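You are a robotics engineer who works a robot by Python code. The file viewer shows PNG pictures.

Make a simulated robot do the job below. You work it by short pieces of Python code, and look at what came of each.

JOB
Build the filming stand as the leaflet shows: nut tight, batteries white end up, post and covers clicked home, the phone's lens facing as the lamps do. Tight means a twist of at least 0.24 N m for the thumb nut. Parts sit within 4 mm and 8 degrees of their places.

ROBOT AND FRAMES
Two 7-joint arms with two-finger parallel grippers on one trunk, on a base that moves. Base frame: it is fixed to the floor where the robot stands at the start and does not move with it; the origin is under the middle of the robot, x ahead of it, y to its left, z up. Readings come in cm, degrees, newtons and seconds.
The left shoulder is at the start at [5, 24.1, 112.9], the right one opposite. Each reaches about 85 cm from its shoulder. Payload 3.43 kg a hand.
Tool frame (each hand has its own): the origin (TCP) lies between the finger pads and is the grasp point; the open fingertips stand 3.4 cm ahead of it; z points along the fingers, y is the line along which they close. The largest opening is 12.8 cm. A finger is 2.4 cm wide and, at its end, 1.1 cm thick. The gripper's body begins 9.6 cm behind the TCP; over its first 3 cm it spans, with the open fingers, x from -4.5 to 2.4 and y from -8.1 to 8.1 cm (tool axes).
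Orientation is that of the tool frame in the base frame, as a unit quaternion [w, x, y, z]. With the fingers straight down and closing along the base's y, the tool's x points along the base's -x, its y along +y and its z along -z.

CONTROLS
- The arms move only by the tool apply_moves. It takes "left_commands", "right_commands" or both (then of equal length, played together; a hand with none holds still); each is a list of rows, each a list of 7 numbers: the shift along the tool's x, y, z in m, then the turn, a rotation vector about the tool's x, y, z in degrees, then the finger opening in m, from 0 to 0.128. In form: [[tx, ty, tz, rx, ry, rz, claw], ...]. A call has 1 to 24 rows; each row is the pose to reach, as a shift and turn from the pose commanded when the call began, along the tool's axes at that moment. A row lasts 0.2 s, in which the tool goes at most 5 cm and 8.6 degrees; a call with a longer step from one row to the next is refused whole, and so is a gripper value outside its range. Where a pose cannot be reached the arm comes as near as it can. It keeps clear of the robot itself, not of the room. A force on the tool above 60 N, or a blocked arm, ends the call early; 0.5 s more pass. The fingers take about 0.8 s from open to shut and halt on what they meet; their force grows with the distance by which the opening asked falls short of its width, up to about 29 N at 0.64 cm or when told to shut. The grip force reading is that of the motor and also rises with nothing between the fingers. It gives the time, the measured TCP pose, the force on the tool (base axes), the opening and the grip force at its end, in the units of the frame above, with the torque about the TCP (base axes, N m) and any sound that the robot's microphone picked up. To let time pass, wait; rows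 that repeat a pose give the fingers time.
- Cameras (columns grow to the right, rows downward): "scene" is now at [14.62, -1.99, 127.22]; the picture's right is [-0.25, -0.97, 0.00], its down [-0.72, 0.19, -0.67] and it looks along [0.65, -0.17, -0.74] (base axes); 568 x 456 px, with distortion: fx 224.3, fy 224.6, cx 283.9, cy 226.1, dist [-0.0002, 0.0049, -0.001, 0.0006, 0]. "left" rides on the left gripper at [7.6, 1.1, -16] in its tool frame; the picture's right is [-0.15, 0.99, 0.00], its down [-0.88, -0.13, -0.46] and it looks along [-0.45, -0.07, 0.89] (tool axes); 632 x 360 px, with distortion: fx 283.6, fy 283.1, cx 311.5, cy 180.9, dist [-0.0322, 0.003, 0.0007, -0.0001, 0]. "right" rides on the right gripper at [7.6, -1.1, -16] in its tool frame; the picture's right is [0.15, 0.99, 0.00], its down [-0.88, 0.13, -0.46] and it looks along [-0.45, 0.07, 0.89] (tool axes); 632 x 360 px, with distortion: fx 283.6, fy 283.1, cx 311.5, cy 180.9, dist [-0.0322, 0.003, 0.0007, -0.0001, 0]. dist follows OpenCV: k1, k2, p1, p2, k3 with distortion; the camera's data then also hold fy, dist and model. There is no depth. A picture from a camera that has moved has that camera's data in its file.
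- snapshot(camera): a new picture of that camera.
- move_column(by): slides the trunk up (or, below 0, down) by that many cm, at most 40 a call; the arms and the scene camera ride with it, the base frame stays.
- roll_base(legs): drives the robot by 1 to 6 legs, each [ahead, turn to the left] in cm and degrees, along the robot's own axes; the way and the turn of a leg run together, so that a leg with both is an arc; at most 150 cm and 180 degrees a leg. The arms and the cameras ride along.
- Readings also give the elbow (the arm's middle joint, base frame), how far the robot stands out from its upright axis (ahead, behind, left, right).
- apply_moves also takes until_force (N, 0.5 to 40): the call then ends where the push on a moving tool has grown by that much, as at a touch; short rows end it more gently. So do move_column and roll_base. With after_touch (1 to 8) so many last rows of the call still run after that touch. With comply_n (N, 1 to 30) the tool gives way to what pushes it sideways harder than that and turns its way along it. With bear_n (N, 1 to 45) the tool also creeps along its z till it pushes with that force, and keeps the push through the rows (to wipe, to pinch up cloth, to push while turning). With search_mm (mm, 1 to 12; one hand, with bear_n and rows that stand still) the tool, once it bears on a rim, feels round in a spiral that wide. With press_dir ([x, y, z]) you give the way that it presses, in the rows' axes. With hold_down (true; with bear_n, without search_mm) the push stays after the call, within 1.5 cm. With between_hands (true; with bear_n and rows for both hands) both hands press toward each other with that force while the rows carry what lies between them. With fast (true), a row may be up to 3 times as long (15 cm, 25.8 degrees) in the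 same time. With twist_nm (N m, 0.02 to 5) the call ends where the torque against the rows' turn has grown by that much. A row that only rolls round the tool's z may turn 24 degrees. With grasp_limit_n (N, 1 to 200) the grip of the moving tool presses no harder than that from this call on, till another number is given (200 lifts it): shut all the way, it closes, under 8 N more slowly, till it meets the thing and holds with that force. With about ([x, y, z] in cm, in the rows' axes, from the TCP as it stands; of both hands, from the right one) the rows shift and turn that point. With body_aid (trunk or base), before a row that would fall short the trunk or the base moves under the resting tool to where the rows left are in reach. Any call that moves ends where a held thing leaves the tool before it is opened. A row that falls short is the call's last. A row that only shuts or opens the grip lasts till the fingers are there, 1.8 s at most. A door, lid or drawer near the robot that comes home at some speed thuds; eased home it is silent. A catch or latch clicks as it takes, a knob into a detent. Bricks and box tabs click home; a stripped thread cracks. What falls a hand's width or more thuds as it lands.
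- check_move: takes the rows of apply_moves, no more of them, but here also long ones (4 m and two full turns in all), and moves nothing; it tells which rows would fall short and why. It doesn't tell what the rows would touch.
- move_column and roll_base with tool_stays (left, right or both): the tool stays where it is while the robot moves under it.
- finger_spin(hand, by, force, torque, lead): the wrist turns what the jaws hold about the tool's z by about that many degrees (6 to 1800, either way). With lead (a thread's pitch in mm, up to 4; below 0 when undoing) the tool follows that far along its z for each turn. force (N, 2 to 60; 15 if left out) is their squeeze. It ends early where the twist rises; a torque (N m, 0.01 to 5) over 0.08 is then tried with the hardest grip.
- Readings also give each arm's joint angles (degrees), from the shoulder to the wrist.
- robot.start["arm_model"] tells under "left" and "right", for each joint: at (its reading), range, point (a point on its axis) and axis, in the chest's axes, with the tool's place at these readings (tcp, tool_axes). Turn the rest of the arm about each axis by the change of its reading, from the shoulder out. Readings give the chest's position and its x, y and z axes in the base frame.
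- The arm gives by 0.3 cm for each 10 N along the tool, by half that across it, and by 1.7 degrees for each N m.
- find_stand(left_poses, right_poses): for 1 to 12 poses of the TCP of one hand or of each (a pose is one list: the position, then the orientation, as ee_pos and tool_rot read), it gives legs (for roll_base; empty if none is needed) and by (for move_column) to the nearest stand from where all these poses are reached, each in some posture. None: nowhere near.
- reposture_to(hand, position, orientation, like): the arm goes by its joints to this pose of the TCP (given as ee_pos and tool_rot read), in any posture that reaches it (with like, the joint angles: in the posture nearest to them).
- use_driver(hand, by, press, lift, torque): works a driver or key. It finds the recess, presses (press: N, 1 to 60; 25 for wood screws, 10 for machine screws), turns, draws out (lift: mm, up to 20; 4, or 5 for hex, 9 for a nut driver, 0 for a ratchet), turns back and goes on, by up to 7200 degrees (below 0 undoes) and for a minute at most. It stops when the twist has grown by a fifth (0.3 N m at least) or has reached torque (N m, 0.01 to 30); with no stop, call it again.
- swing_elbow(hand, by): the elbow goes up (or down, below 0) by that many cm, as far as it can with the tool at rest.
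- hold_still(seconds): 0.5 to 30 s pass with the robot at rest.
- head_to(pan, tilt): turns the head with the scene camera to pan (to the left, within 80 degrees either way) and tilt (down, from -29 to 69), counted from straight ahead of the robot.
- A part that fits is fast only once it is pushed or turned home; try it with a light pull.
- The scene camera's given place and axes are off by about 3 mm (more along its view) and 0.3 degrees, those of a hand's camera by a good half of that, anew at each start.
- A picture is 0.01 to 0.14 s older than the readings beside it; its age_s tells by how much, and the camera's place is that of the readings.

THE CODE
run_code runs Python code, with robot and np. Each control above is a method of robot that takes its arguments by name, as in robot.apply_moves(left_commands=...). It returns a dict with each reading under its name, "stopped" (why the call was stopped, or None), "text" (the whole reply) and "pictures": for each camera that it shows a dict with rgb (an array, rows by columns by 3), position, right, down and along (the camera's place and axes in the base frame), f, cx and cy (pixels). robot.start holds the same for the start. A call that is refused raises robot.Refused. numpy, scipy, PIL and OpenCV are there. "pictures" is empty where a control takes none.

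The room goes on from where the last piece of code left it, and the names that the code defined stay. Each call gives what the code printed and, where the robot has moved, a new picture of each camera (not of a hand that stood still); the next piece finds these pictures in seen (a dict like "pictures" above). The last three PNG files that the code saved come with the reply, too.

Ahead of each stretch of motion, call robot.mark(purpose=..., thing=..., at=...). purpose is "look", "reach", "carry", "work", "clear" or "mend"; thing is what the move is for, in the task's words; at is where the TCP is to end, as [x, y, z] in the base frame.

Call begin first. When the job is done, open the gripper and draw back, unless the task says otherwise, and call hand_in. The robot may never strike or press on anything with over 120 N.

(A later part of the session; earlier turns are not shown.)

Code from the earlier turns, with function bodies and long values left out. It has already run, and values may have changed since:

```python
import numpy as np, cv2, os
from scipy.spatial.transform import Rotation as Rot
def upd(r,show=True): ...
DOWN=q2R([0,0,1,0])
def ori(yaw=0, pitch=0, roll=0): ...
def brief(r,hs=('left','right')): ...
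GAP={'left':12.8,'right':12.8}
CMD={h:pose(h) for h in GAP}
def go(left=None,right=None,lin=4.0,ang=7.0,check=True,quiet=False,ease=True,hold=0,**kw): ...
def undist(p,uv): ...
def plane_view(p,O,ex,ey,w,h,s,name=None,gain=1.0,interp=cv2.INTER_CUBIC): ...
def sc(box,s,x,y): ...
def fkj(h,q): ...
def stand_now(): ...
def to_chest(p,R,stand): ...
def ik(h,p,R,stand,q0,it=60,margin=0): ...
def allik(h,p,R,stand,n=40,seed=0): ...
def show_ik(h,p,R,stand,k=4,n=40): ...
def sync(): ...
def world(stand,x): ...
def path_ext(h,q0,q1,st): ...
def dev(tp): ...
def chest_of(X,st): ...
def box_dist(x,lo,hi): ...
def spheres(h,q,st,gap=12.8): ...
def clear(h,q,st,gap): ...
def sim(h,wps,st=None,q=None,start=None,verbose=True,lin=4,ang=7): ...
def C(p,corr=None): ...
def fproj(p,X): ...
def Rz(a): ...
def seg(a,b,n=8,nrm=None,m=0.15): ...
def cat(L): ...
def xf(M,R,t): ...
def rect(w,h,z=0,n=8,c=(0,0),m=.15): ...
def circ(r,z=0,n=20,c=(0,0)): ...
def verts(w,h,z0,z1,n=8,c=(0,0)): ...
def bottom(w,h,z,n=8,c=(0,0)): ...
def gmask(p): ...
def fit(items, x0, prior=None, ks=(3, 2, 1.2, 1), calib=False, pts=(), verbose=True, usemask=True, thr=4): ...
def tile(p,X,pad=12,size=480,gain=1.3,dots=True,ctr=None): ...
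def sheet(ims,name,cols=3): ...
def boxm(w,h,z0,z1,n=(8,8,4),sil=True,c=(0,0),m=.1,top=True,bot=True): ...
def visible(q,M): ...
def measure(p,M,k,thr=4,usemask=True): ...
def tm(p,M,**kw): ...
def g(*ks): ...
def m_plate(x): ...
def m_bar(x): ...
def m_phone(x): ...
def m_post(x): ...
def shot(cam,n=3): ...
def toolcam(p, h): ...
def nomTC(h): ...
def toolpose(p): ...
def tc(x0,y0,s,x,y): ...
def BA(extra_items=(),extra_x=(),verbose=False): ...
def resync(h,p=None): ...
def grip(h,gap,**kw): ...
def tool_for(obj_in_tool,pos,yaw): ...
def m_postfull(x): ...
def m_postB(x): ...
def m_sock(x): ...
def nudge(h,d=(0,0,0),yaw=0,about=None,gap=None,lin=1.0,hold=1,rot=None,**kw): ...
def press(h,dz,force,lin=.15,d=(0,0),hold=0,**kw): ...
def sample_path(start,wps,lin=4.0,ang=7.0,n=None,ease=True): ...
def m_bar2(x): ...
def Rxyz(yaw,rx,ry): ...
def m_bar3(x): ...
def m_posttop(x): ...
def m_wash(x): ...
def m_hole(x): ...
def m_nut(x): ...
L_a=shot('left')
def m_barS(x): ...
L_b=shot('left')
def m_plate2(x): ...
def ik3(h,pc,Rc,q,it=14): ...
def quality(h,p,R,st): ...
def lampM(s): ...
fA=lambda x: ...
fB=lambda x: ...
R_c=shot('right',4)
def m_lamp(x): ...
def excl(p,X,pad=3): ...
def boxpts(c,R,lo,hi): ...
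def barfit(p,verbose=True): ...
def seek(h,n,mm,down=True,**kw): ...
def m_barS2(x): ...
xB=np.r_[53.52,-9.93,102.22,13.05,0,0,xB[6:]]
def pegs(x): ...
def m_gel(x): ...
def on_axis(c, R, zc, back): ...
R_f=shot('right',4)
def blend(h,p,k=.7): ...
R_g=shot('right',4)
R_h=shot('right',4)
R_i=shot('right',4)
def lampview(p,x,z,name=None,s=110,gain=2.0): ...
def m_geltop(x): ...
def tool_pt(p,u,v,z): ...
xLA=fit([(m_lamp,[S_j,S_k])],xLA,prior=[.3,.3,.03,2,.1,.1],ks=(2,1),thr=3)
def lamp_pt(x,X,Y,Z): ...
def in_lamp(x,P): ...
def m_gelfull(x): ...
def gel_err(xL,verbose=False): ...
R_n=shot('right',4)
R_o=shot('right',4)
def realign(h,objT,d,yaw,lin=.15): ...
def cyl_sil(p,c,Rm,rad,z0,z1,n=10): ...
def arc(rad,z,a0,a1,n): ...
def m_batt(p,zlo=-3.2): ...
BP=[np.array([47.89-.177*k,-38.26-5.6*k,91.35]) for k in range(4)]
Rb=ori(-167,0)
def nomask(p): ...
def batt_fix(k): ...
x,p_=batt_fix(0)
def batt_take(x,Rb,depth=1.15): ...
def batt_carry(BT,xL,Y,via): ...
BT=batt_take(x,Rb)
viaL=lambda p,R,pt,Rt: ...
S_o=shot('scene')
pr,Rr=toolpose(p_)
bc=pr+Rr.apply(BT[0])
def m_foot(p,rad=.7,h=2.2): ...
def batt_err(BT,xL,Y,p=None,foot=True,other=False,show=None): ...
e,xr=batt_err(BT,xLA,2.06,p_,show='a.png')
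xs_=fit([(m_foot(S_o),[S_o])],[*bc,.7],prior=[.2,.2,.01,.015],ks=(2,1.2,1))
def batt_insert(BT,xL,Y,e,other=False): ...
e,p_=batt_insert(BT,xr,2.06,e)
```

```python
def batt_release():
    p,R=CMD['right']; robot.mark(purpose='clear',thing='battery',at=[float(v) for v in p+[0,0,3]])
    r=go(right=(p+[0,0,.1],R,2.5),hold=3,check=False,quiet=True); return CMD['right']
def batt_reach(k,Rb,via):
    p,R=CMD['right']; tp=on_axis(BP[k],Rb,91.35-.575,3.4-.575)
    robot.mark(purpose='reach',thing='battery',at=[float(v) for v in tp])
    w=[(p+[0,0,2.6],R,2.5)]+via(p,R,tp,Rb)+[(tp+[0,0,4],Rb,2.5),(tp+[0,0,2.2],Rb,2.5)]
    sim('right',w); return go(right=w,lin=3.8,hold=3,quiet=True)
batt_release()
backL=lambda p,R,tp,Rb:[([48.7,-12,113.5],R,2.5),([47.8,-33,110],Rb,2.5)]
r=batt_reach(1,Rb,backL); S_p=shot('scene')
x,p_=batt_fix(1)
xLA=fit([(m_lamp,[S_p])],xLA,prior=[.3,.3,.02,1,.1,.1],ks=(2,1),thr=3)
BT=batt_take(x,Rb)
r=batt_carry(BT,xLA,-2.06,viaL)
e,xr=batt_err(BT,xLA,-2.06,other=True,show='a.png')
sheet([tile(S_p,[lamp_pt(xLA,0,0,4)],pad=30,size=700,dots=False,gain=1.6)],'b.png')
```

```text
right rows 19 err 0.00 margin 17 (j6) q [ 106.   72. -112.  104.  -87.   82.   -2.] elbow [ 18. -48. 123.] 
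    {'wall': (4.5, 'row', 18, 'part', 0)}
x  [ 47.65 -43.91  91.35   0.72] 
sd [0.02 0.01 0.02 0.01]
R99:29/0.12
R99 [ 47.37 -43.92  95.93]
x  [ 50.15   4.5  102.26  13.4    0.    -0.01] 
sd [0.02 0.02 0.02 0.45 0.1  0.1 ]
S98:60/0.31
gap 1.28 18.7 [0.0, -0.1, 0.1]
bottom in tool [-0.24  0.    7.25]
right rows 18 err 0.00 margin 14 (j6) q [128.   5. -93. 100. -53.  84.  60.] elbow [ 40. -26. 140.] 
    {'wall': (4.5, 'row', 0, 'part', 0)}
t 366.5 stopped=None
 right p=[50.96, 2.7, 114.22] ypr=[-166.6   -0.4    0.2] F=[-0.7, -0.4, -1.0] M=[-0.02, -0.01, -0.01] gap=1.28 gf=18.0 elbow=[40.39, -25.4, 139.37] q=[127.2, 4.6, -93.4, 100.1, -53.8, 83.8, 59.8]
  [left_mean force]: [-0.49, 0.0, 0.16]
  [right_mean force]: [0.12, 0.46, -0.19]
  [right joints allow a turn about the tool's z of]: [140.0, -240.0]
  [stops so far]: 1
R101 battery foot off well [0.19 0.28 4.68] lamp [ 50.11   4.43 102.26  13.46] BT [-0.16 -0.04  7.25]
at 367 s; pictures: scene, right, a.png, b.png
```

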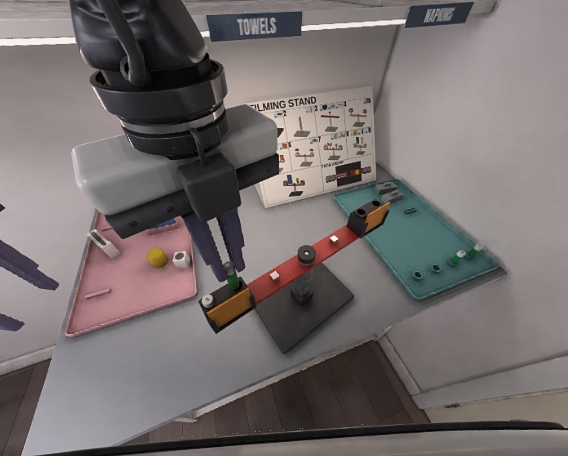

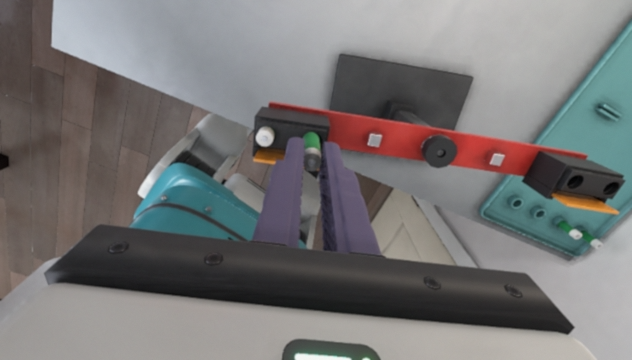

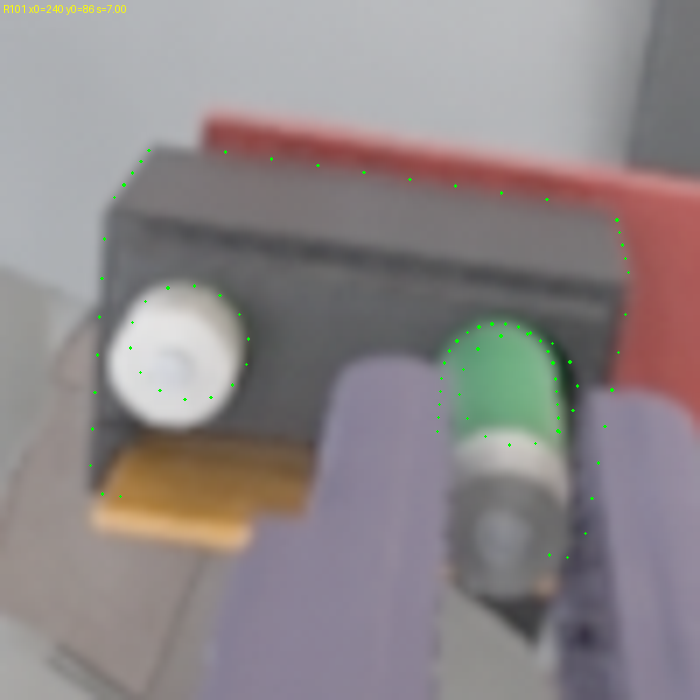

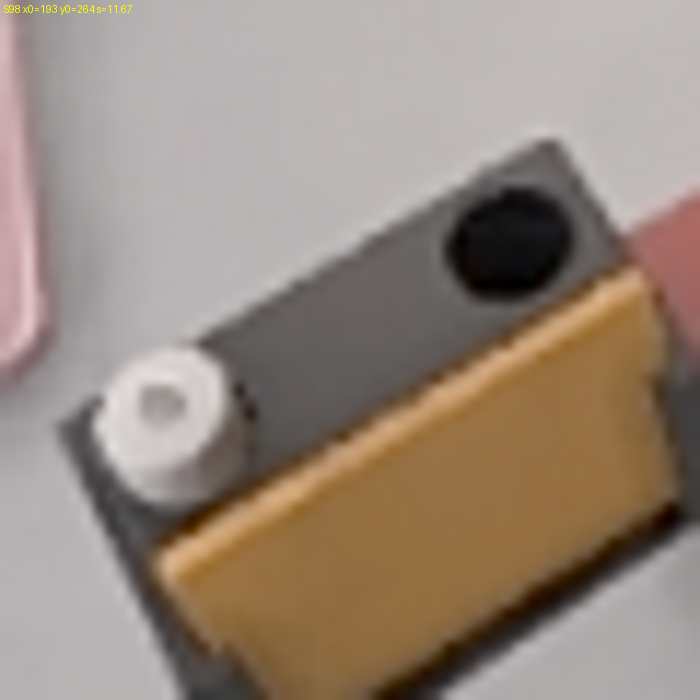

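```python
e,p_=batt_insert(BT,xr,-2.06,e,other=True)
```

```text
t 370.8 stopped=stopped in row 12 (right hand): the force on the tool changed by as much as was asked; the commanded pose now lies on the row's line, as far along as the tool got
 right p=[50.92, 2.28, 110.03] ypr=[-166.6   -0.4    0.2] F=[0.1, 1.2, 1.2] M=[-0.01, 0.02, 0.0] gap=1.28 gf=19.1 elbow=[41.64, -25.98, 138.22] q=[124.1, 4.8, -96.7, 104.3, -57.8, 79.1, 61.8]
  [right joints allow a turn about the tool's z of]: [140.0, -240.0]
  [stops so far]: 1
  [stopped in row 12 (right hand)]: the force on the tool changed by as much as was asked; the commanded pose now lies on the row's line, as far along as the tool got
after descent [0.21 0.1  0.52]
fingertips over lamp bottom 4.367906351593831
at 371 s; pictures: scene, right
```

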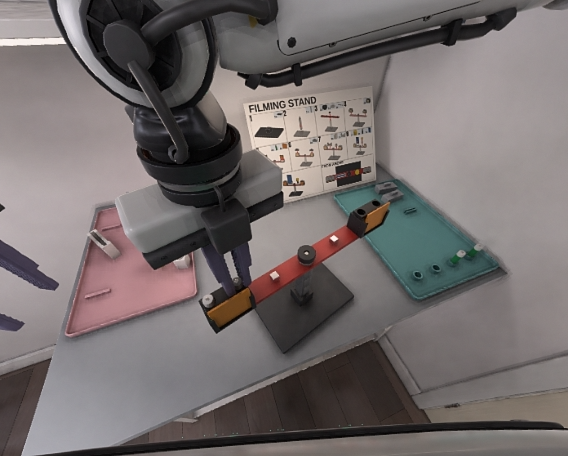

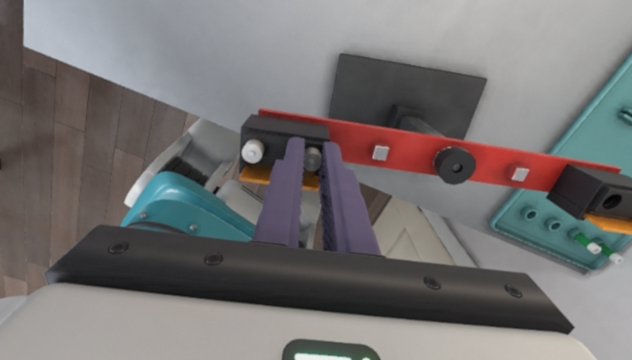

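```python
batt_release()
r=batt_reach(2,Rb,backL); S_q=shot('scene')
x,p_=batt_fix(2)
xB=fit([(m_barS2,[S_q])],xB,prior=[.3,.3,.02,2,.02,.02,.001,.001,.001],ks=(3,2,1)); PEG=pegs(xB)
xLB=np.r_[PEG['R'][:2]+[-.08,.06],102.28,xB[3],0,0]
BT=batt_take(x,Rb)
viaR=lambda p,R,pt,Rt:[(np.r_[p[0]+1,p[1]+4,106],R,0),([53.5,-33,115.5],Rt,0)]
r=batt_carry(BT,xLB,2.06,viaR)
e,xr=batt_err(BT,xLB,2.06,show='a.png')
```

```text
right rows 19 err 0.01 margin 17 (j6) q [ 107.   73. -114.   94.  -86.   82.  -12.] elbow [ 18. -48. 123.] 
    {'wall': (1.9, 'row', 18, 'part', 8)}
x  [ 47.31 -49.58  91.35   0.73] 
sd [0.02 0.01 0.02 0.01]
R104:29/0.14
R104 [ 47.23 -49.92  95.93]
x  [ 53.52  -9.94 102.22  13.26  -0.     0.     6.62  14.84   1.19] 
sd [0.02 0.03 0.02 0.12 0.02 0.02 0.   0.   0.  ]
S103:128/0.44
gap 1.29 16.8 [0.5, 0.5, 1.1]
bottom in tool [0.01 0.   7.28]
right rows 13 err 0.00 margin 12 (j6) q [ 121.   37. -100.   98.  -65.   96.   28.] elbow [ 33. -40. 134.] 
    {'wall': (1.7, 'row', 0, 'part', 8)}
t 382.8 stopped=None
 right p=[56.57, -22.23, 114.36] ypr=[-167.4    0.2   -0. ] F=[-0.7, -0.4, -0.8] M=[-0.02, 0.0, -0.01] gap=1.29 gf=16.4 elbow=[33.33, -40.56, 133.98] q=[120.8, 37.0, -99.8, 97.8, -64.5, 95.9, 28.2]
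  [left_mean force]: [-0.13, -0.05, 0.12]
  [right_mean force]: [0.2, 0.02, -0.41]
  [right joints allow a turn about the tool's z of]: [160.0, -200.0]
  [stops so far]: 1
R106 battery foot off well [ 0.11 -0.03  4.81] lamp [ 56.94 -24.32 102.28  12.2 ] BT [0.04 0.09 7.28]
at 383 s; pictures: scene, right, a.png
```

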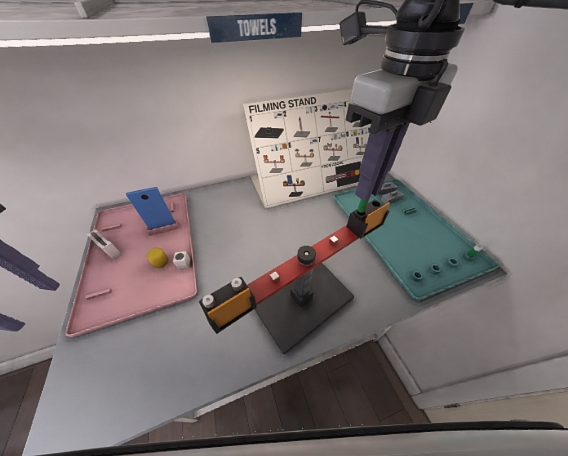

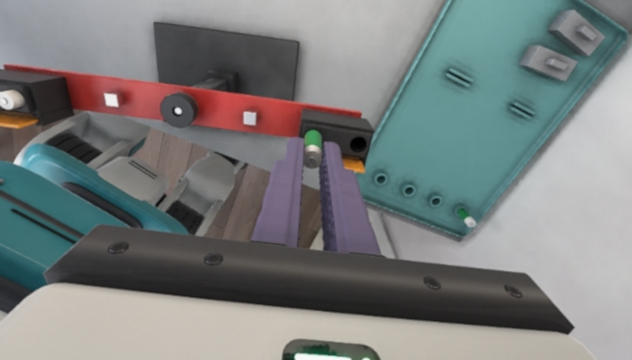

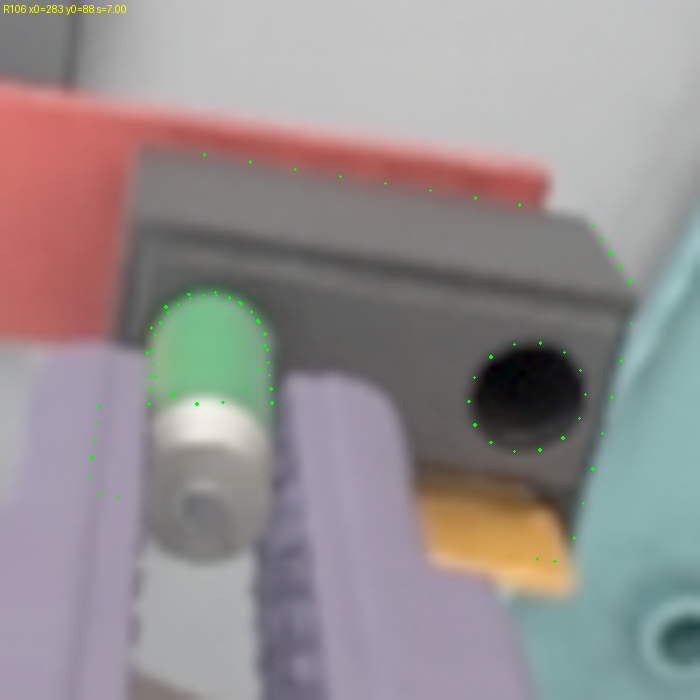

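```python
e,p_=batt_insert(BT,xr,2.06,e)
```

```text
t 384.8 stopped=stopped in row 3 (right hand): the force on the tool changed by as much as was asked; the commanded pose now lies on the row's line, as far along as the tool got
 right p=[56.58, -22.14, 113.88] ypr=[-167.4    0.2   -0. ] F=[0.3, -1.1, 0.3] M=[0.0, 0.04, -0.02] gap=1.29 gf=16.4 elbow=[33.26, -40.37, 134.02] q=[120.3, 37.0, -99.9, 98.2, -64.9, 95.4, 28.4]
  [right joints allow a turn about the tool's z of]: [160.0, -200.0]
  [stops so far]: 1
  [stopped in row 3 (right hand)]: the force on the tool changed by as much as was asked; the commanded pose now lies on the row's line, as far along as the tool got
after descent [0.15 0.04 4.44]
t 394.3 stopped=stopped in row 3 (right hand): it sank and bears again, or is held from two sides; the commanded pose is now the measured one
 right p=[56.52, -22.41, 110.05] ypr=[-167.4    0.2   -0. ] F=[0.7, -1.0, 1.5] M=[-0.01, -0.03, 0.02] gap=1.29 gf=16.2 elbow=[33.49, -41.03, 132.14] q=[116.7, 38.4, -101.3, 101.7, -68.5, 91.6, 29.7]
  [left_mean force]: [0.05, 0.0, 0.09]
  [right_mean force]: [-0.06, -0.15, 0.67]
  [right joints allow a turn about the tool's z of]: [160.0, -200.0]
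  [the right tool went since the first touch]: [-0.07, -0.15, -3.81]
  [stops so far]: 1
  [stopped in row 3 (right hand)]: it sank and bears again, or is held from two sides; the commanded pose is now the measured one
after search [ 0.05 -0.04  0.56]
fingertips over lamp bottom 4.445333626592955
at 394 s; pictures: scene, right
```

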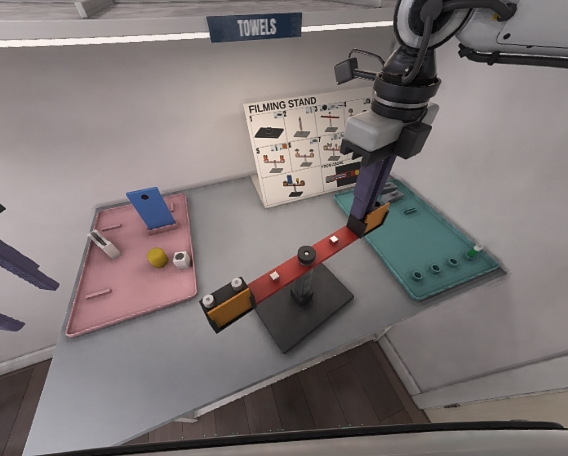

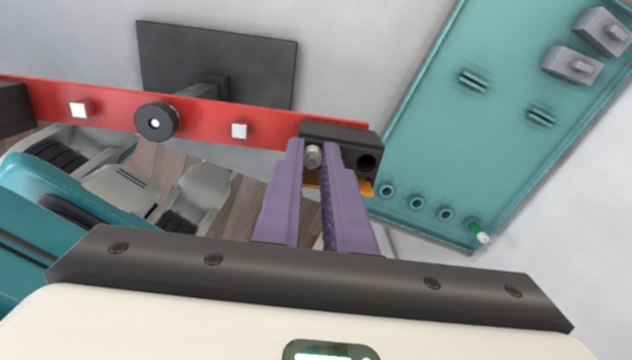

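```python
xLB=xr.copy()
batt_release()
Rb4=ori(-97,10)
backR=lambda p,R,tp,Rb:[([52.5,-35,110.5],ori(-135,5),2.5),([48,-49,103],ori(-102,10),2.5)]
r=batt_reach(3,Rb4,backR); print(r['right_elbow'])
x,p_=batt_fix(3)
sheet([tm(p_,m_batt(p_,-1.2)(x),size=600,pad=25)],'a.png')
```

```text
right rows 15 err 0.01 margin 13 (j6) q [ 103.   72. -110.   92.  -96.   83.  -83.] elbow [ 18. -48. 123.] 
    {'wall': (2.4, 'row', 14, 'part', 9)}
[18.46, -48.11, 122.92]
x  [ 47.22 -55.15  91.35   0.72] 
sd [0.01 0.02 0.02 0.01]
R109:29/0.15
R109 [ 47.53 -54.77  95.64]
at 399 s; pictures: scene, right, a.png
```

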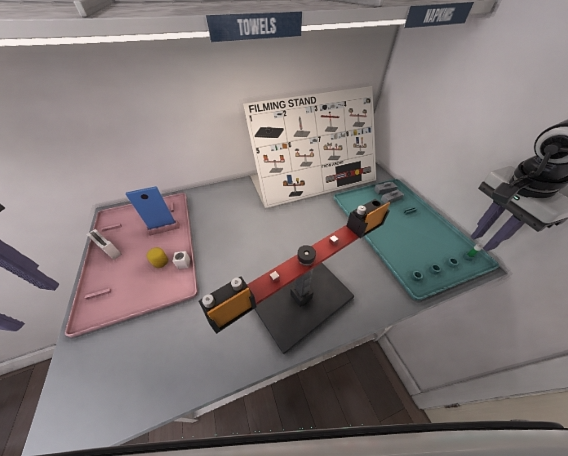

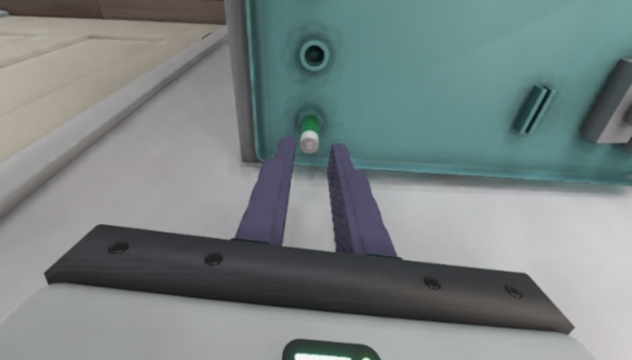

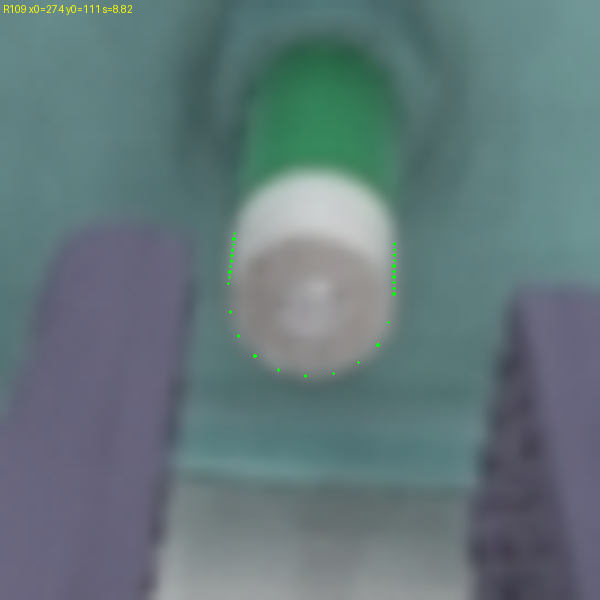

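```python
BT=batt_take(x,Rb4,1.05)
viaR4=lambda p,R,pt,Rt:[(np.r_[p[0]+1,p[1]+5,104],ori(-105,10),0),([53.5,-37,114],ori(-150,10),0)]
r=batt_carry(BT,xLB,-2.06,viaR4)
e,xr=batt_err(BT,xLB,-2.06,other=True,show='a.png')
```

```text
gap 1.32 16.0 [-0.4, 0.7, 0.2]
bottom in tool [0.72 0.   7.49]
right rows 16 err 0.03 margin 4 (j6) q [116.  32. -98.  83. -65. 108.  20.] elbow [ 36. -39. 133.] 
    {'shelf': (8.0, 'row', 15, 'part', 10), 'wall': (2.3, 'row', 0, 'part', 9)}
t 405.9 stopped=None
 right p=[57.87, -26.22, 114.72] ypr=[-167.8    9.6   -0.5] F=[0.6, 0.2, 0.1] M=[0.02, -0.06, -0.02] gap=1.31 gf=16.0 elbow=[34.83, -38.36, 135.46] q=[122.1, 31.5, -107.8, 83.1, -60.0, 102.6, 17.3]
  [left_mean force]: [-0.37, -0.17, -0.48]
  [right_mean force]: [0.47, 0.06, -0.3]
  [right joints allow a turn about the tool's z of]: [170.0, -190.0]
  [stops so far]: 1
R111 battery foot off well [-0.04  0.08  4.97] lamp [ 56.85 -24.38 102.27  11.96] BT [0.66 0.15 7.49]
at 406 s; pictures: scene, right, a.png
```

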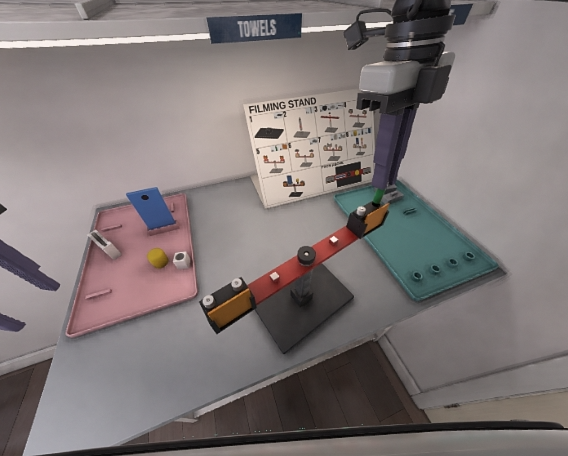

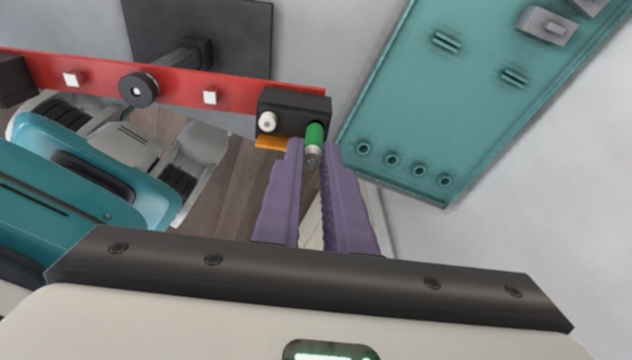

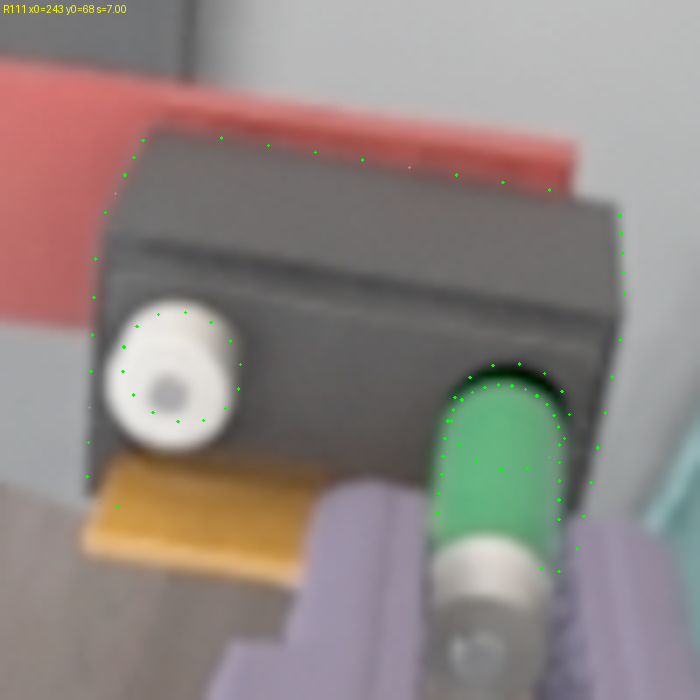

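```python
e,p_=batt_insert(BT,xr,-2.06,e,other=True)
```

```text
t 410.2 stopped=stopped in row 12 (right hand): the force on the tool changed by as much as was asked; the commanded pose now lies on the row's line, as far along as the tool got
 right p=[57.84, -26.14, 110.31] ypr=[-167.6    9.5   -0.3] F=[0.8, -0.1, 1.0] M=[0.0, -0.02, -0.06] gap=1.31 gf=15.5 elbow=[35.09, -39.07, 133.48] q=[118.2, 33.2, -109.1, 87.2, -63.1, 97.6, 18.7]
  [right joints allow a turn about the tool's z of]: [170.0, -190.0]
  [stops so far]: 1
  [stopped in row 12 (right hand)]: the force on the tool changed by as much as was asked; the commanded pose now lies on the row's line, as far along as the tool got
after descent [-0.18 -0.04  0.51]
fingertips over lamp bottom 4.60621993756547
at 410 s; pictures: scene, right
```

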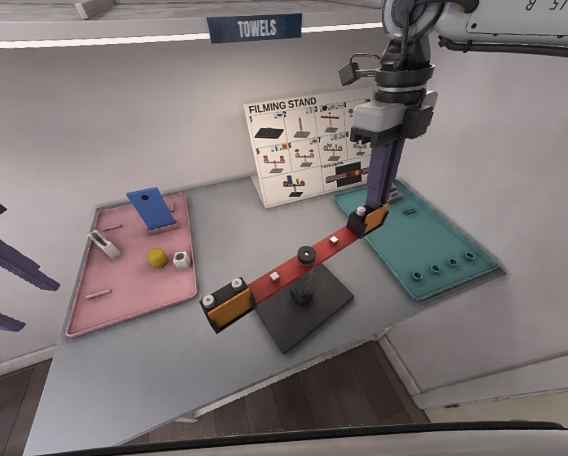

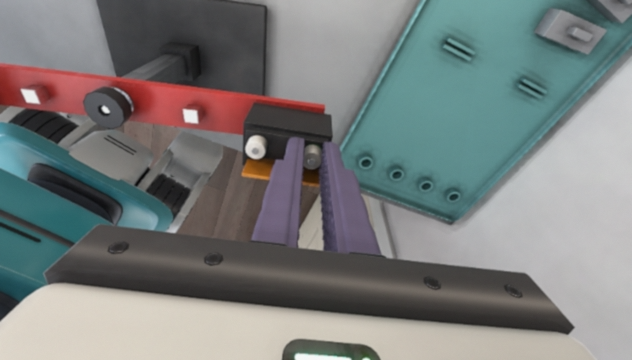

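```python
xLB=xr.copy()
batt_release()
def coverM(s): # W,D,H,tabL,tabT,tabH ; origin: middle of the top face
    return cat([rect(s[1],s[0],0,7,m=.12),bottom(s[1],s[0],-s[2],6),verts(s[1],s[0],-s[2],0,3),rect(s[4],s[3],s[5],3,m=.25)])
CV=[R_o,R_g,R_f,R_c,L_b,L_a,R_h,R_i]
for p in CV+[R_n]: p.pop('mask',None)
f1=lambda x: xf(coverM(x[:6]),Rz(x[9]),x[6:9]); f2=lambda x: xf(coverM(x[:6]),Rz(x[13]),x[10:13])
xc=fit([(f1,CV+[R_n]),(f2,CV+[R_n])],[6.5,2.8,2.1,2.35,.8,1.25,73.33,-51.9,88.7,4,77.96,-53.0,88.7,-7.3],prior=[.2,.2,.4,.2,.2,.2]+[.3,.3,.2,3]*2,ks=(2.5,1.5,1))
sheet([tm(p,f(xc),size=450,gain=1.3) for f in (f1,f2) for p in (R_n,L_b,R_i)],'a.png')
```

```text
x  [  6.59   2.78   1.92   2.4    0.83   1.15  73.32 -51.93  88.65   4.19  77.86 -52.99  88.64  -7.22] 
sd [0.01 0.01 0.02 0.02 0.02 0.01 0.01 0.01 0.02 0.15 0.01 0.01 0.02 0.21]
R88:35/0.87 R67:47/0.58 R65:34/0.87 R58:43/0.40 L49:61/0.60 L46:60/0.31 R68:56/0.44 R70:55/0.60 R85:53/0.62 R88:45/0.88 R67:37/0.85 R65:30/0.60 R58:3/0.73 L49:57/0.71 L46:59/0.46 R68:57/0.42 R70:55/0.58 R85:49/0.65
at 411 s; pictures: scene, right, a.png
```

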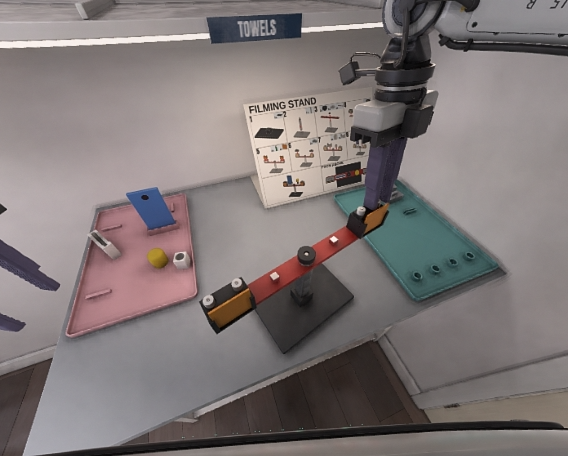

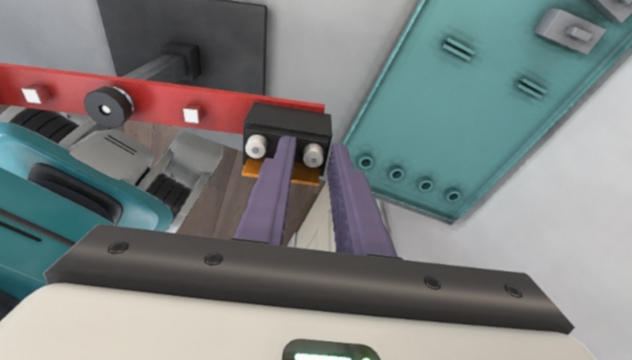

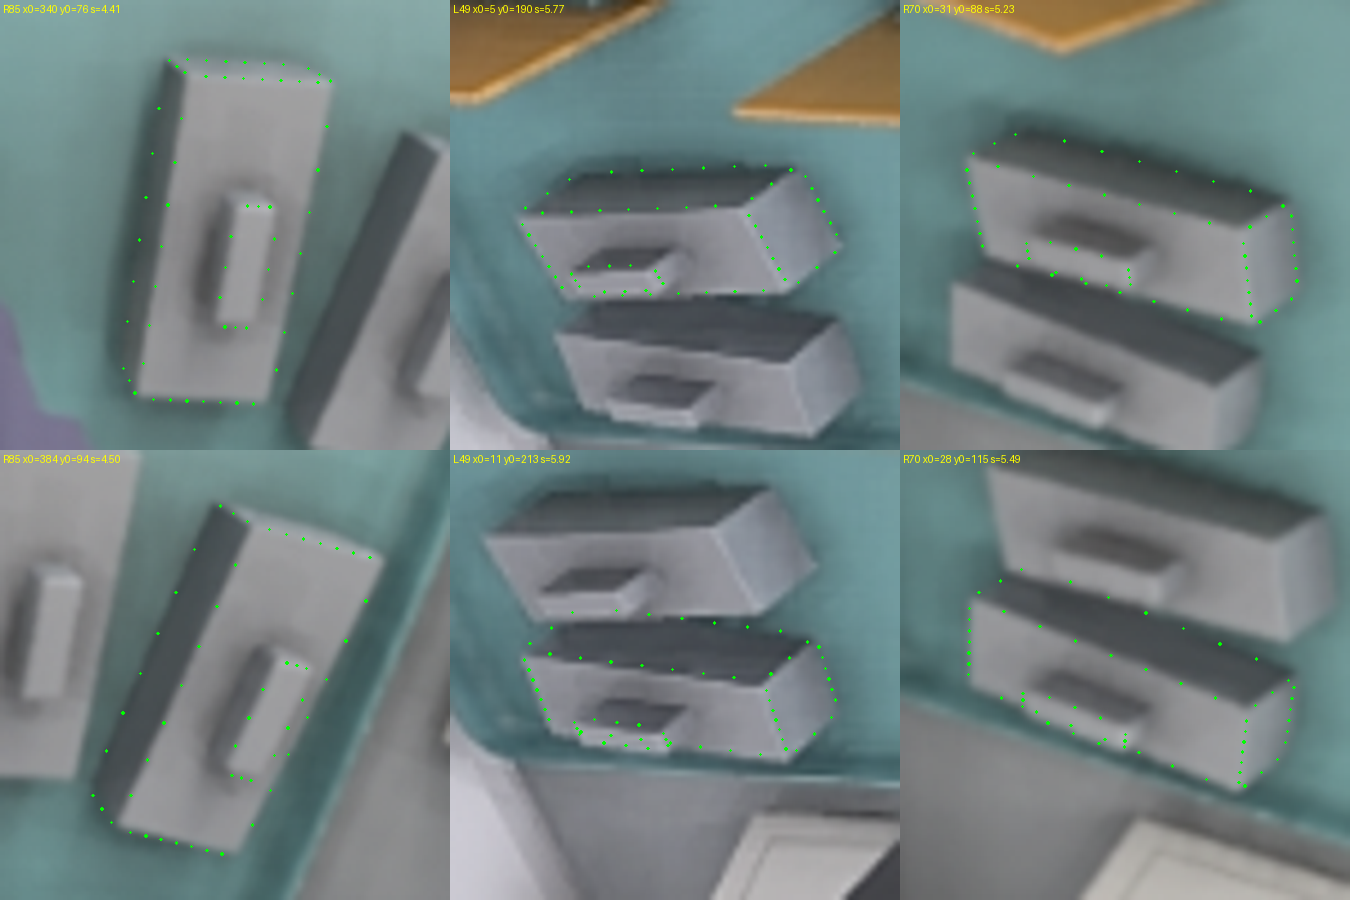

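```python
C1=np.r_[xc[6:9]];C2=np.r_[xc[10:13]];SC=xc[:6].copy(); SC[2]=2.2
for tilt in (8,14,20):
  for th in (-6,-2,2,6,10):
    st_=(20.5,7.5,121.3,th); K_=[]
    for c,yw in ((C1,4.2),(C2,-7.2)):
        R=ori(yw-90,tilt); K_+=[(on_axis(c,R,89.3,2.7),R),(on_axis(c,R,89.3,2.7)+[0,0,5],R)]
    R=ori(-77,tilt)
    for x_ in (xLB,xLA): K_+=[(on_axis(x_,R,109.0,2.7),R),(on_axis(x_,R,109.0,2.7)+[0,0,4],R)]
    K_+=[([63,-36,112],ori(-82,tilt))]
    print(tilt,th,[int(quality('right',*k,st_)[0]) for k in K_])
```

```text
8 -6 [13, 15, -99, -99, 22, 21, 27, 25, 20]
8 -2 [22, 23, -99, -99, 21, 17, 27, 24, 16]
8 2 [22, 22, -99, -99, 16, 13, 28, 24, 10]
8 6 [15, 14, 0, 3, 9, 8, 26, 23, 5]
8 10 [7, 7, 10, 13, 4, 2, 23, 22, -3]
14 -6 [23, 25, -99, -99, 22, 21, 22, 21, 19]
14 -2 [28, 27, -99, -99, 20, 17, 25, 21, 15]
14 2 [22, 21, -1, 2, 16, 12, 27, 21, 11]
14 6 [14, 13, 11, 14, 10, 7, 28, 22, 7]
14 10 [7, 7, 19, 20, 6, 2, 26, 22, -1]
20 -6 [30, 32, -99, -99, 22, 20, 18, 17, 18]
20 -2 [27, 26, -14, -2, 19, 16, 19, 20, 14]
20 2 [22, 21, 8, 12, 15, 12, 23, 21, 9]
20 6 [14, 13, 18, 21, 10, 7, 27, 22, 7]
20 10 [7, 7, 21, 20, 7, 3, 28, 23, 0]
at 411 s; pictures: none, as the robot has not moved
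```

```python
p,R=CMD['right']
Rc1=ori(4.2-90,0); robot.mark(purpose='reach',thing='battery cover',at=[73.3,-51.9,92.2])
w=[(p+[0,0,2.6],R,2.5),([62,-35,111],ori(-130,5),2.2),([68,-44,101],Rc1,2.2)]
sim('right',w); r=go(right=w,lin=3.8,quiet=True)
r=upd(robot.roll_base(legs=[[0,24]],tool_stays='right')); sync(); brief(r); print(r['robot x, y, heading'],r['chest position'])
r=upd(robot.head_to(pan=-25,tilt=45))
resync('right')
w=[([72.5,-51,97],Rc1,2.2),([*C1[:2],94.5],Rc1,2.2)]
q,e_=sim('right',w); sim('right',([*C1[:2],92.15],Rc1,2.2),q=q,start=e_)
r=go(right=w,lin=3,hold=3)
R_p=shot('right',4); S_r=shot('scene'); pr,Rr=blend('right',R_p,.9); print(pr)
CM=coverM(SC)
def m_cov(x): return xf(CM,Rxyz(*x[3:6]),x[:3])
def m_covtop(x): return xf(cat([rect(SC[1],SC[0],0,9,m=.1),rect(SC[4],SC[3],SC[5],4,m=.25)]),Rxyz(*x[3:6]),x[:3])
xk=fit([(m_covtop,[R_p])],[*C1,4.2,0,0],prior=[.3,.3,.03,2,.05,.05],ks=(3,2,1))
sheet([tm(R_p,m_covtop(xk),size=700,pad=25)],'a.png')
```

```text
right rows 15 err 0.02 margin 14 (j6) q [  99.   31. -105.   46.  -78.   88.  -99.] elbow [ 38. -39. 125.] 
    {'shelf': (6.6, 'row', 14, 'part', 4), 'wall': (11.5, 'row', 14, 'part', 9)}
t 419.0 stopped=None
 left p=[47.25, 44.24, 107.9] ypr=[84.6 -0.2 -0. ] F=[-0.1, -0.5, 0.3] M=[0.01, -0.01, -0.03] gap=4.55 gf=0.1 elbow=[25.66, 63.02, 122.68] q=[96.6, 83.9, -73.6, 131.4, -73.7, 106.5, -50.7]
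 right p=[68.44, -43.74, 100.75] ypr=[-84.9  -0.   -0.3] F=[1.1, -0.6, 0.4] M=[0.01, 0.02, 0.0] gap=2.21 gf=0.1 elbow=[38.8, -45.24, 123.68] q=[107.2, 77.6, -105.2, 79.2, -86.8, 92.6, -88.4]
  [stops so far]: 1
[20.27, 7.63, 5.0] [20.39, 7.54, 121.14]
right rows 4 err 0.01 margin 24 (j6) q [  94.   64. -107.   43.  -79.   82. -111.] elbow [ 45. -41. 122.] 
    {'shelf': (4.7, 'row', 1, 'part', 4), 'wall': (3.7, 'row', 3, 'part', 9), 'leaflet': (11.1, 'row', 3, 'part', 14)}
right rows 1 err 0.00 margin 36 (j6) q [  91.   63. -107.   42.  -77.   79. -112.] elbow [ 46. -41. 121.] 
    {'shelf': (9.1, 'row', 0, 'part', 4), 'wall': (3.7, 'row', 0, 'part', 9), 'leaflet': (10.0, 'row', 0, 'part', 14)}
t 422.0 stopped=None
 right p=[73.47, -52.04, 94.37] ypr=[-85.5   0.1  -0.1] F=[-0.3, 0.2, -0.5] M=[-0.02, -0.01, -0.02] gap=2.21 gf=0.0 elbow=[45.53, -41.39, 121.7] q=[92.8, 63.6, -104.9, 42.0, -79.9, 82.8, -111.5]
  [left_mean force]: [0.06, -0.09, -0.04]
  [right_mean force]: [-0.07, -0.22, -0.29]
  [right joints allow a turn about the tool's z of]: [280.0, -60.0]
  [stops so far]: 1
[ 73.35 -52.02  94.41]
x  [ 73.13 -52.    88.66   4.12  -0.    -0.  ] 
sd [0.01 0.01 0.03 0.35 0.05 0.05]
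R114:45/0.27
at 422 s; pictures: scene, right, left, a.png
```

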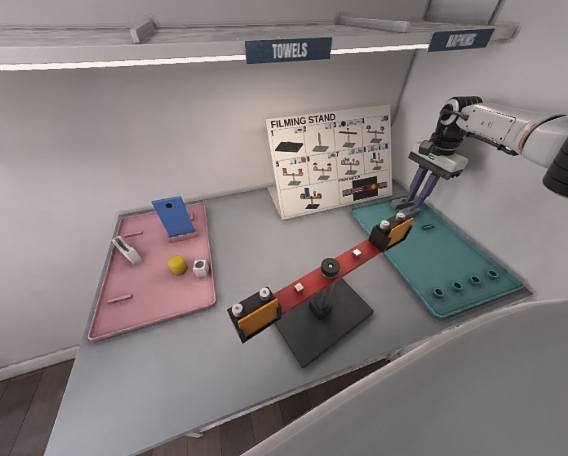

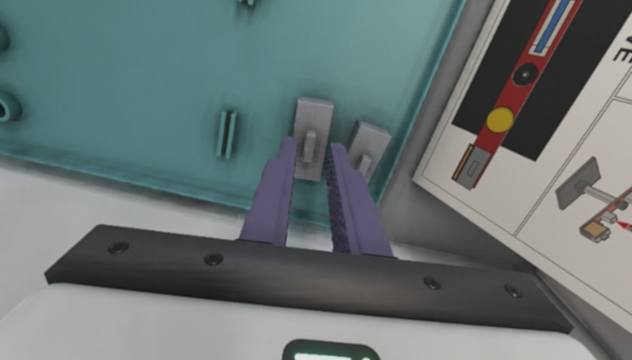

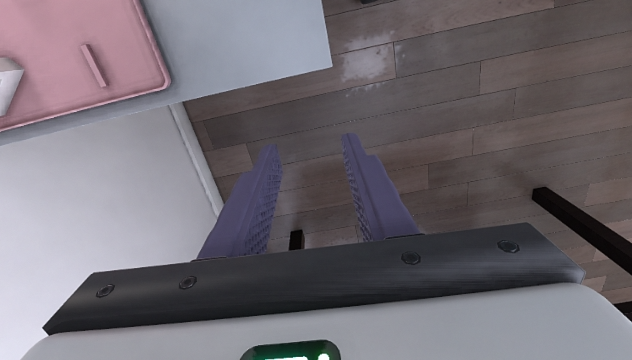

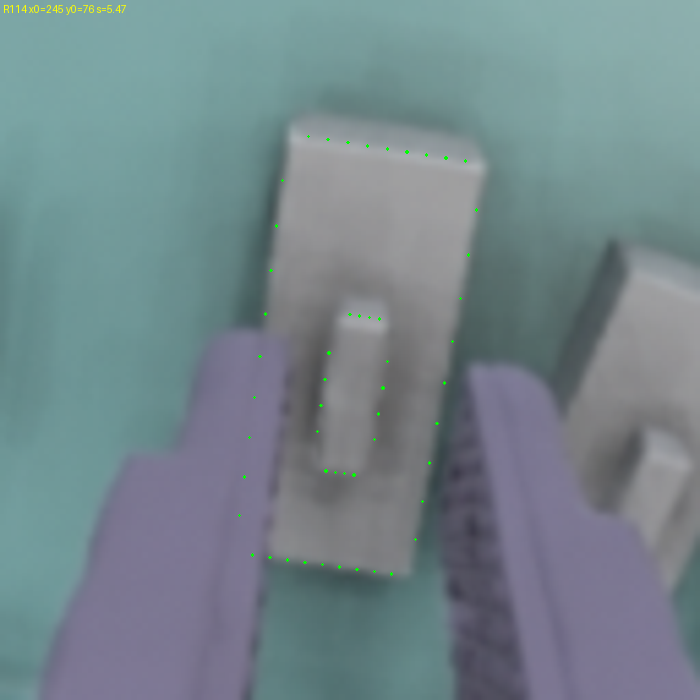

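```python
Rc1=ori(xk[3]-90,0)
r=go(right=[([xk[0]+.04,xk[1],93.3],Rc1,2.2),([xk[0]+.04,xk[1],91.8],Rc1,2.2)],lin=.35,check=False,ease=False,until_force=2.5,quiet=True)
p_=shot('right',1); pg_,Rg_=toolpose(p_); CMD['right']=(pg_,Rg_); print(pg_)
r=grip('right',0,grasp_limit_n=200)
robot.mark(purpose='carry',thing='battery cover',at=[50.1,4.5,111.8])
r=go(right=[(pg_+[0,0,2],Rg_,0),(pg_+[-1.5,2.5,7.5],Rg_,0)],lin=2.2,hold=2)
R_q=shot('right',4); pr,Rr=blend('right',R_q)
xk2=fit([(m_covtop,[R_q])],[*(pr+[0,0,-3.4]),xk[3],0,0],prior=[.3,.3,.03,1,.1,.3],ks=(3,2,1))
COV_T=(Rr.inv().apply(xk2[:3]-pr),Rr.inv()*Rot.from_matrix(Rxyz(*xk2[3:6]))); print(COV_T[0])
sheet([tm(R_q,m_cov(xk2),size=700,pad=25)],'a.png')
```

```text
[ 73.01 -52.06  91.93]
t 424.8 stopped=None
 right p=[73.09, -52.11, 91.95] ypr=[-86.2  -0.1  -0.2] F=[-0.1, 0.4, 0.5] M=[0.02, 0.02, -0.02] gap=0.66 gf=29.1 elbow=[45.89, -41.54, 120.81] q=[89.4, 63.7, -104.6, 42.2, -78.8, 79.7, -111.1]
  [left_mean force]: [0.16, -0.4, -0.3]
  [right_mean force]: [0.18, 0.11, 0.15]
  [right joints allow a turn about the tool's z of]: [280.0, -60.0]
  [stops so far]: 1
t 426.4 stopped=None
 right p=[71.69, -49.58, 99.44] ypr=[-86.2  -0.1  -0.1] F=[-0.1, -0.2, -0.6] M=[-0.01, -0.02, -0.01] gap=0.66 gf=29.0 elbow=[42.06, -43.27, 123.1] q=[101.0, 70.6, -103.0, 57.7, -85.5, 89.7, -101.8]
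  [left_mean force]: [-0.73, -0.18, -0.38]
  [right_mean force]: [-0.83, 0.2, 0.21]
  [right joints allow a turn about the tool's z of]: [270.0, -70.0]
  [stops so far]: 1
x  [ 71.66 -49.71  96.04   3.81   0.03  -0.01] 
sd [0.03 0.01 0.03 0.59 0.11 0.3 ]
R117:16/0.43
[-0.08 -0.    3.39]
at 426 s; pictures: scene, right, a.png
```

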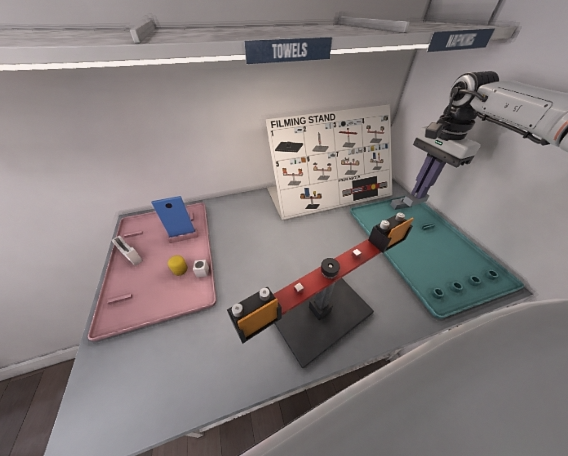

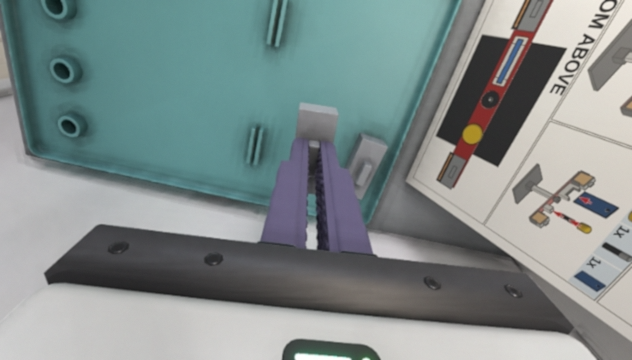

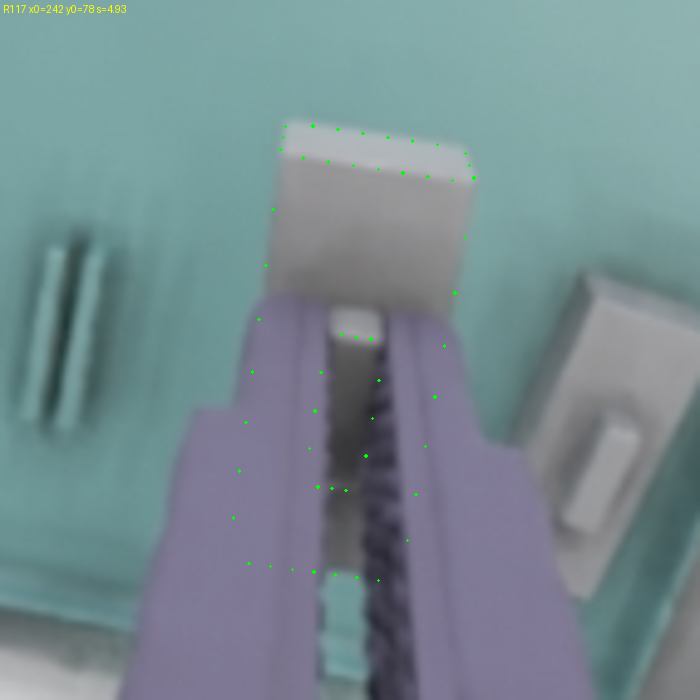

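```python
def lamp_fit(p,xL,extra=(),prior=[.2,.2,.02,.7,.05,.05],ks=(3,2,1)):
    Rl=Rot.from_euler('z',xL[3],degrees=True)
    excl(p,boxpts(xL[:3],Rl,(-2.1,-2.85,3.9),(-1.8,2.85,5.8)),pad=2)
    for Y in (-2.06,2.06): excl(p,boxpts(lamp_pt(xL,0,Y,4.4),Rl,(-.75,-.75,0),(.75,.75,1.2)),pad=1)
    for X in extra: excl(p,X,pad=2)
    return fit([(m_lamp,[p])],xL,prior=prior,ks=ks,thr=3)
xLA=lamp_fit(S_r,xLA)
HC=2.13
pt,Rt=tool_for(COV_T,lamp_pt(xLA,0,0,5.9+HC),xLA[3]); print(pt)
w=[([68,-35,108],ori(-84,0),0),([60,-12,115],ori(-79,0),0),(pt+[1.5,-2,1.3],Rt,0),(pt,Rt,0)]
sim('right',w)
r=go(right=w,lin=3.8,hold=3)
def cov_err(xL,p=None,show=None):
    p=p or shot('right',3); pr,Rr=toolpose(p); cc=pr+Rr.apply(COV_T[0]); Rc=Rr*COV_T[1]; CMD['right']=(pr,Rr)
    xr=lamp_fit(p,xL,[boxpts(cc,Rc,(-1.4,-3.3,-HC),(1.4,3.3,0))],prior=[.2,.2,.02,.3,.05,.05])
    e=in_lamp(xr,cc)-[0,0,HC]; print(p['name'],'cover rim in lamp',e,'ypr',Rc.as_euler('ZYX',degrees=True)-[xr[3],0,0])
    if show: sheet([tm(p,m_lamp(xr),size=700,gain=1.7),tile(shot('scene'),[cc],pad=35,size=700,dots=False,gain=1.5)],show)
    return e,xr
e,xr=cov_err(xLA,show='a.png')
```

```text
x  [ 50.18   4.41 102.26  13.53  -0.    -0.01] 
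sd [0.02 0.02 0.02 0.47 0.05 0.05]
S115:19/0.14
[ 50.16   4.49 113.68]
right rows 19 err 0.00 margin 9 (j6) q [122.  26. -88. 119. -57.  90.  -5.] elbow [ 53. -25. 136.] 
    {'shelf': (3.5, 'row', 1, 'part', 4), 'wall': (7.7, 'row', 0, 'part', 9)}
t 431.0 stopped=None
 right p=[49.97, 4.51, 113.44] ypr=[-76.4   0.1  -0.2] F=[0.2, 0.9, 0.1] M=[-0.02, 0.02, -0.02] gap=0.66 gf=29.1 elbow=[52.78, -25.12, 137.25] q=[123.9, 25.4, -90.4, 119.2, -56.2, 87.7, -5.6]
  [left_mean force]: [0.01, -0.2, 0.12]
  [right_mean force]: [-0.27, 0.03, -0.29]
  [right joints allow a turn about the tool's z of]: [220.0, -180.0]
  [stops so far]: 1
x  [ 50.26   4.42 102.25  13.5   -0.    -0.01] 
sd [0.02 0.01 0.02 0.28 0.05 0.05]
R118:17/0.10
R118 cover rim in lamp [-0.31  0.16  5.69] ypr [ 0.28  0.1  -0.18]
at 431 s; pictures: scene, right, a.png
```

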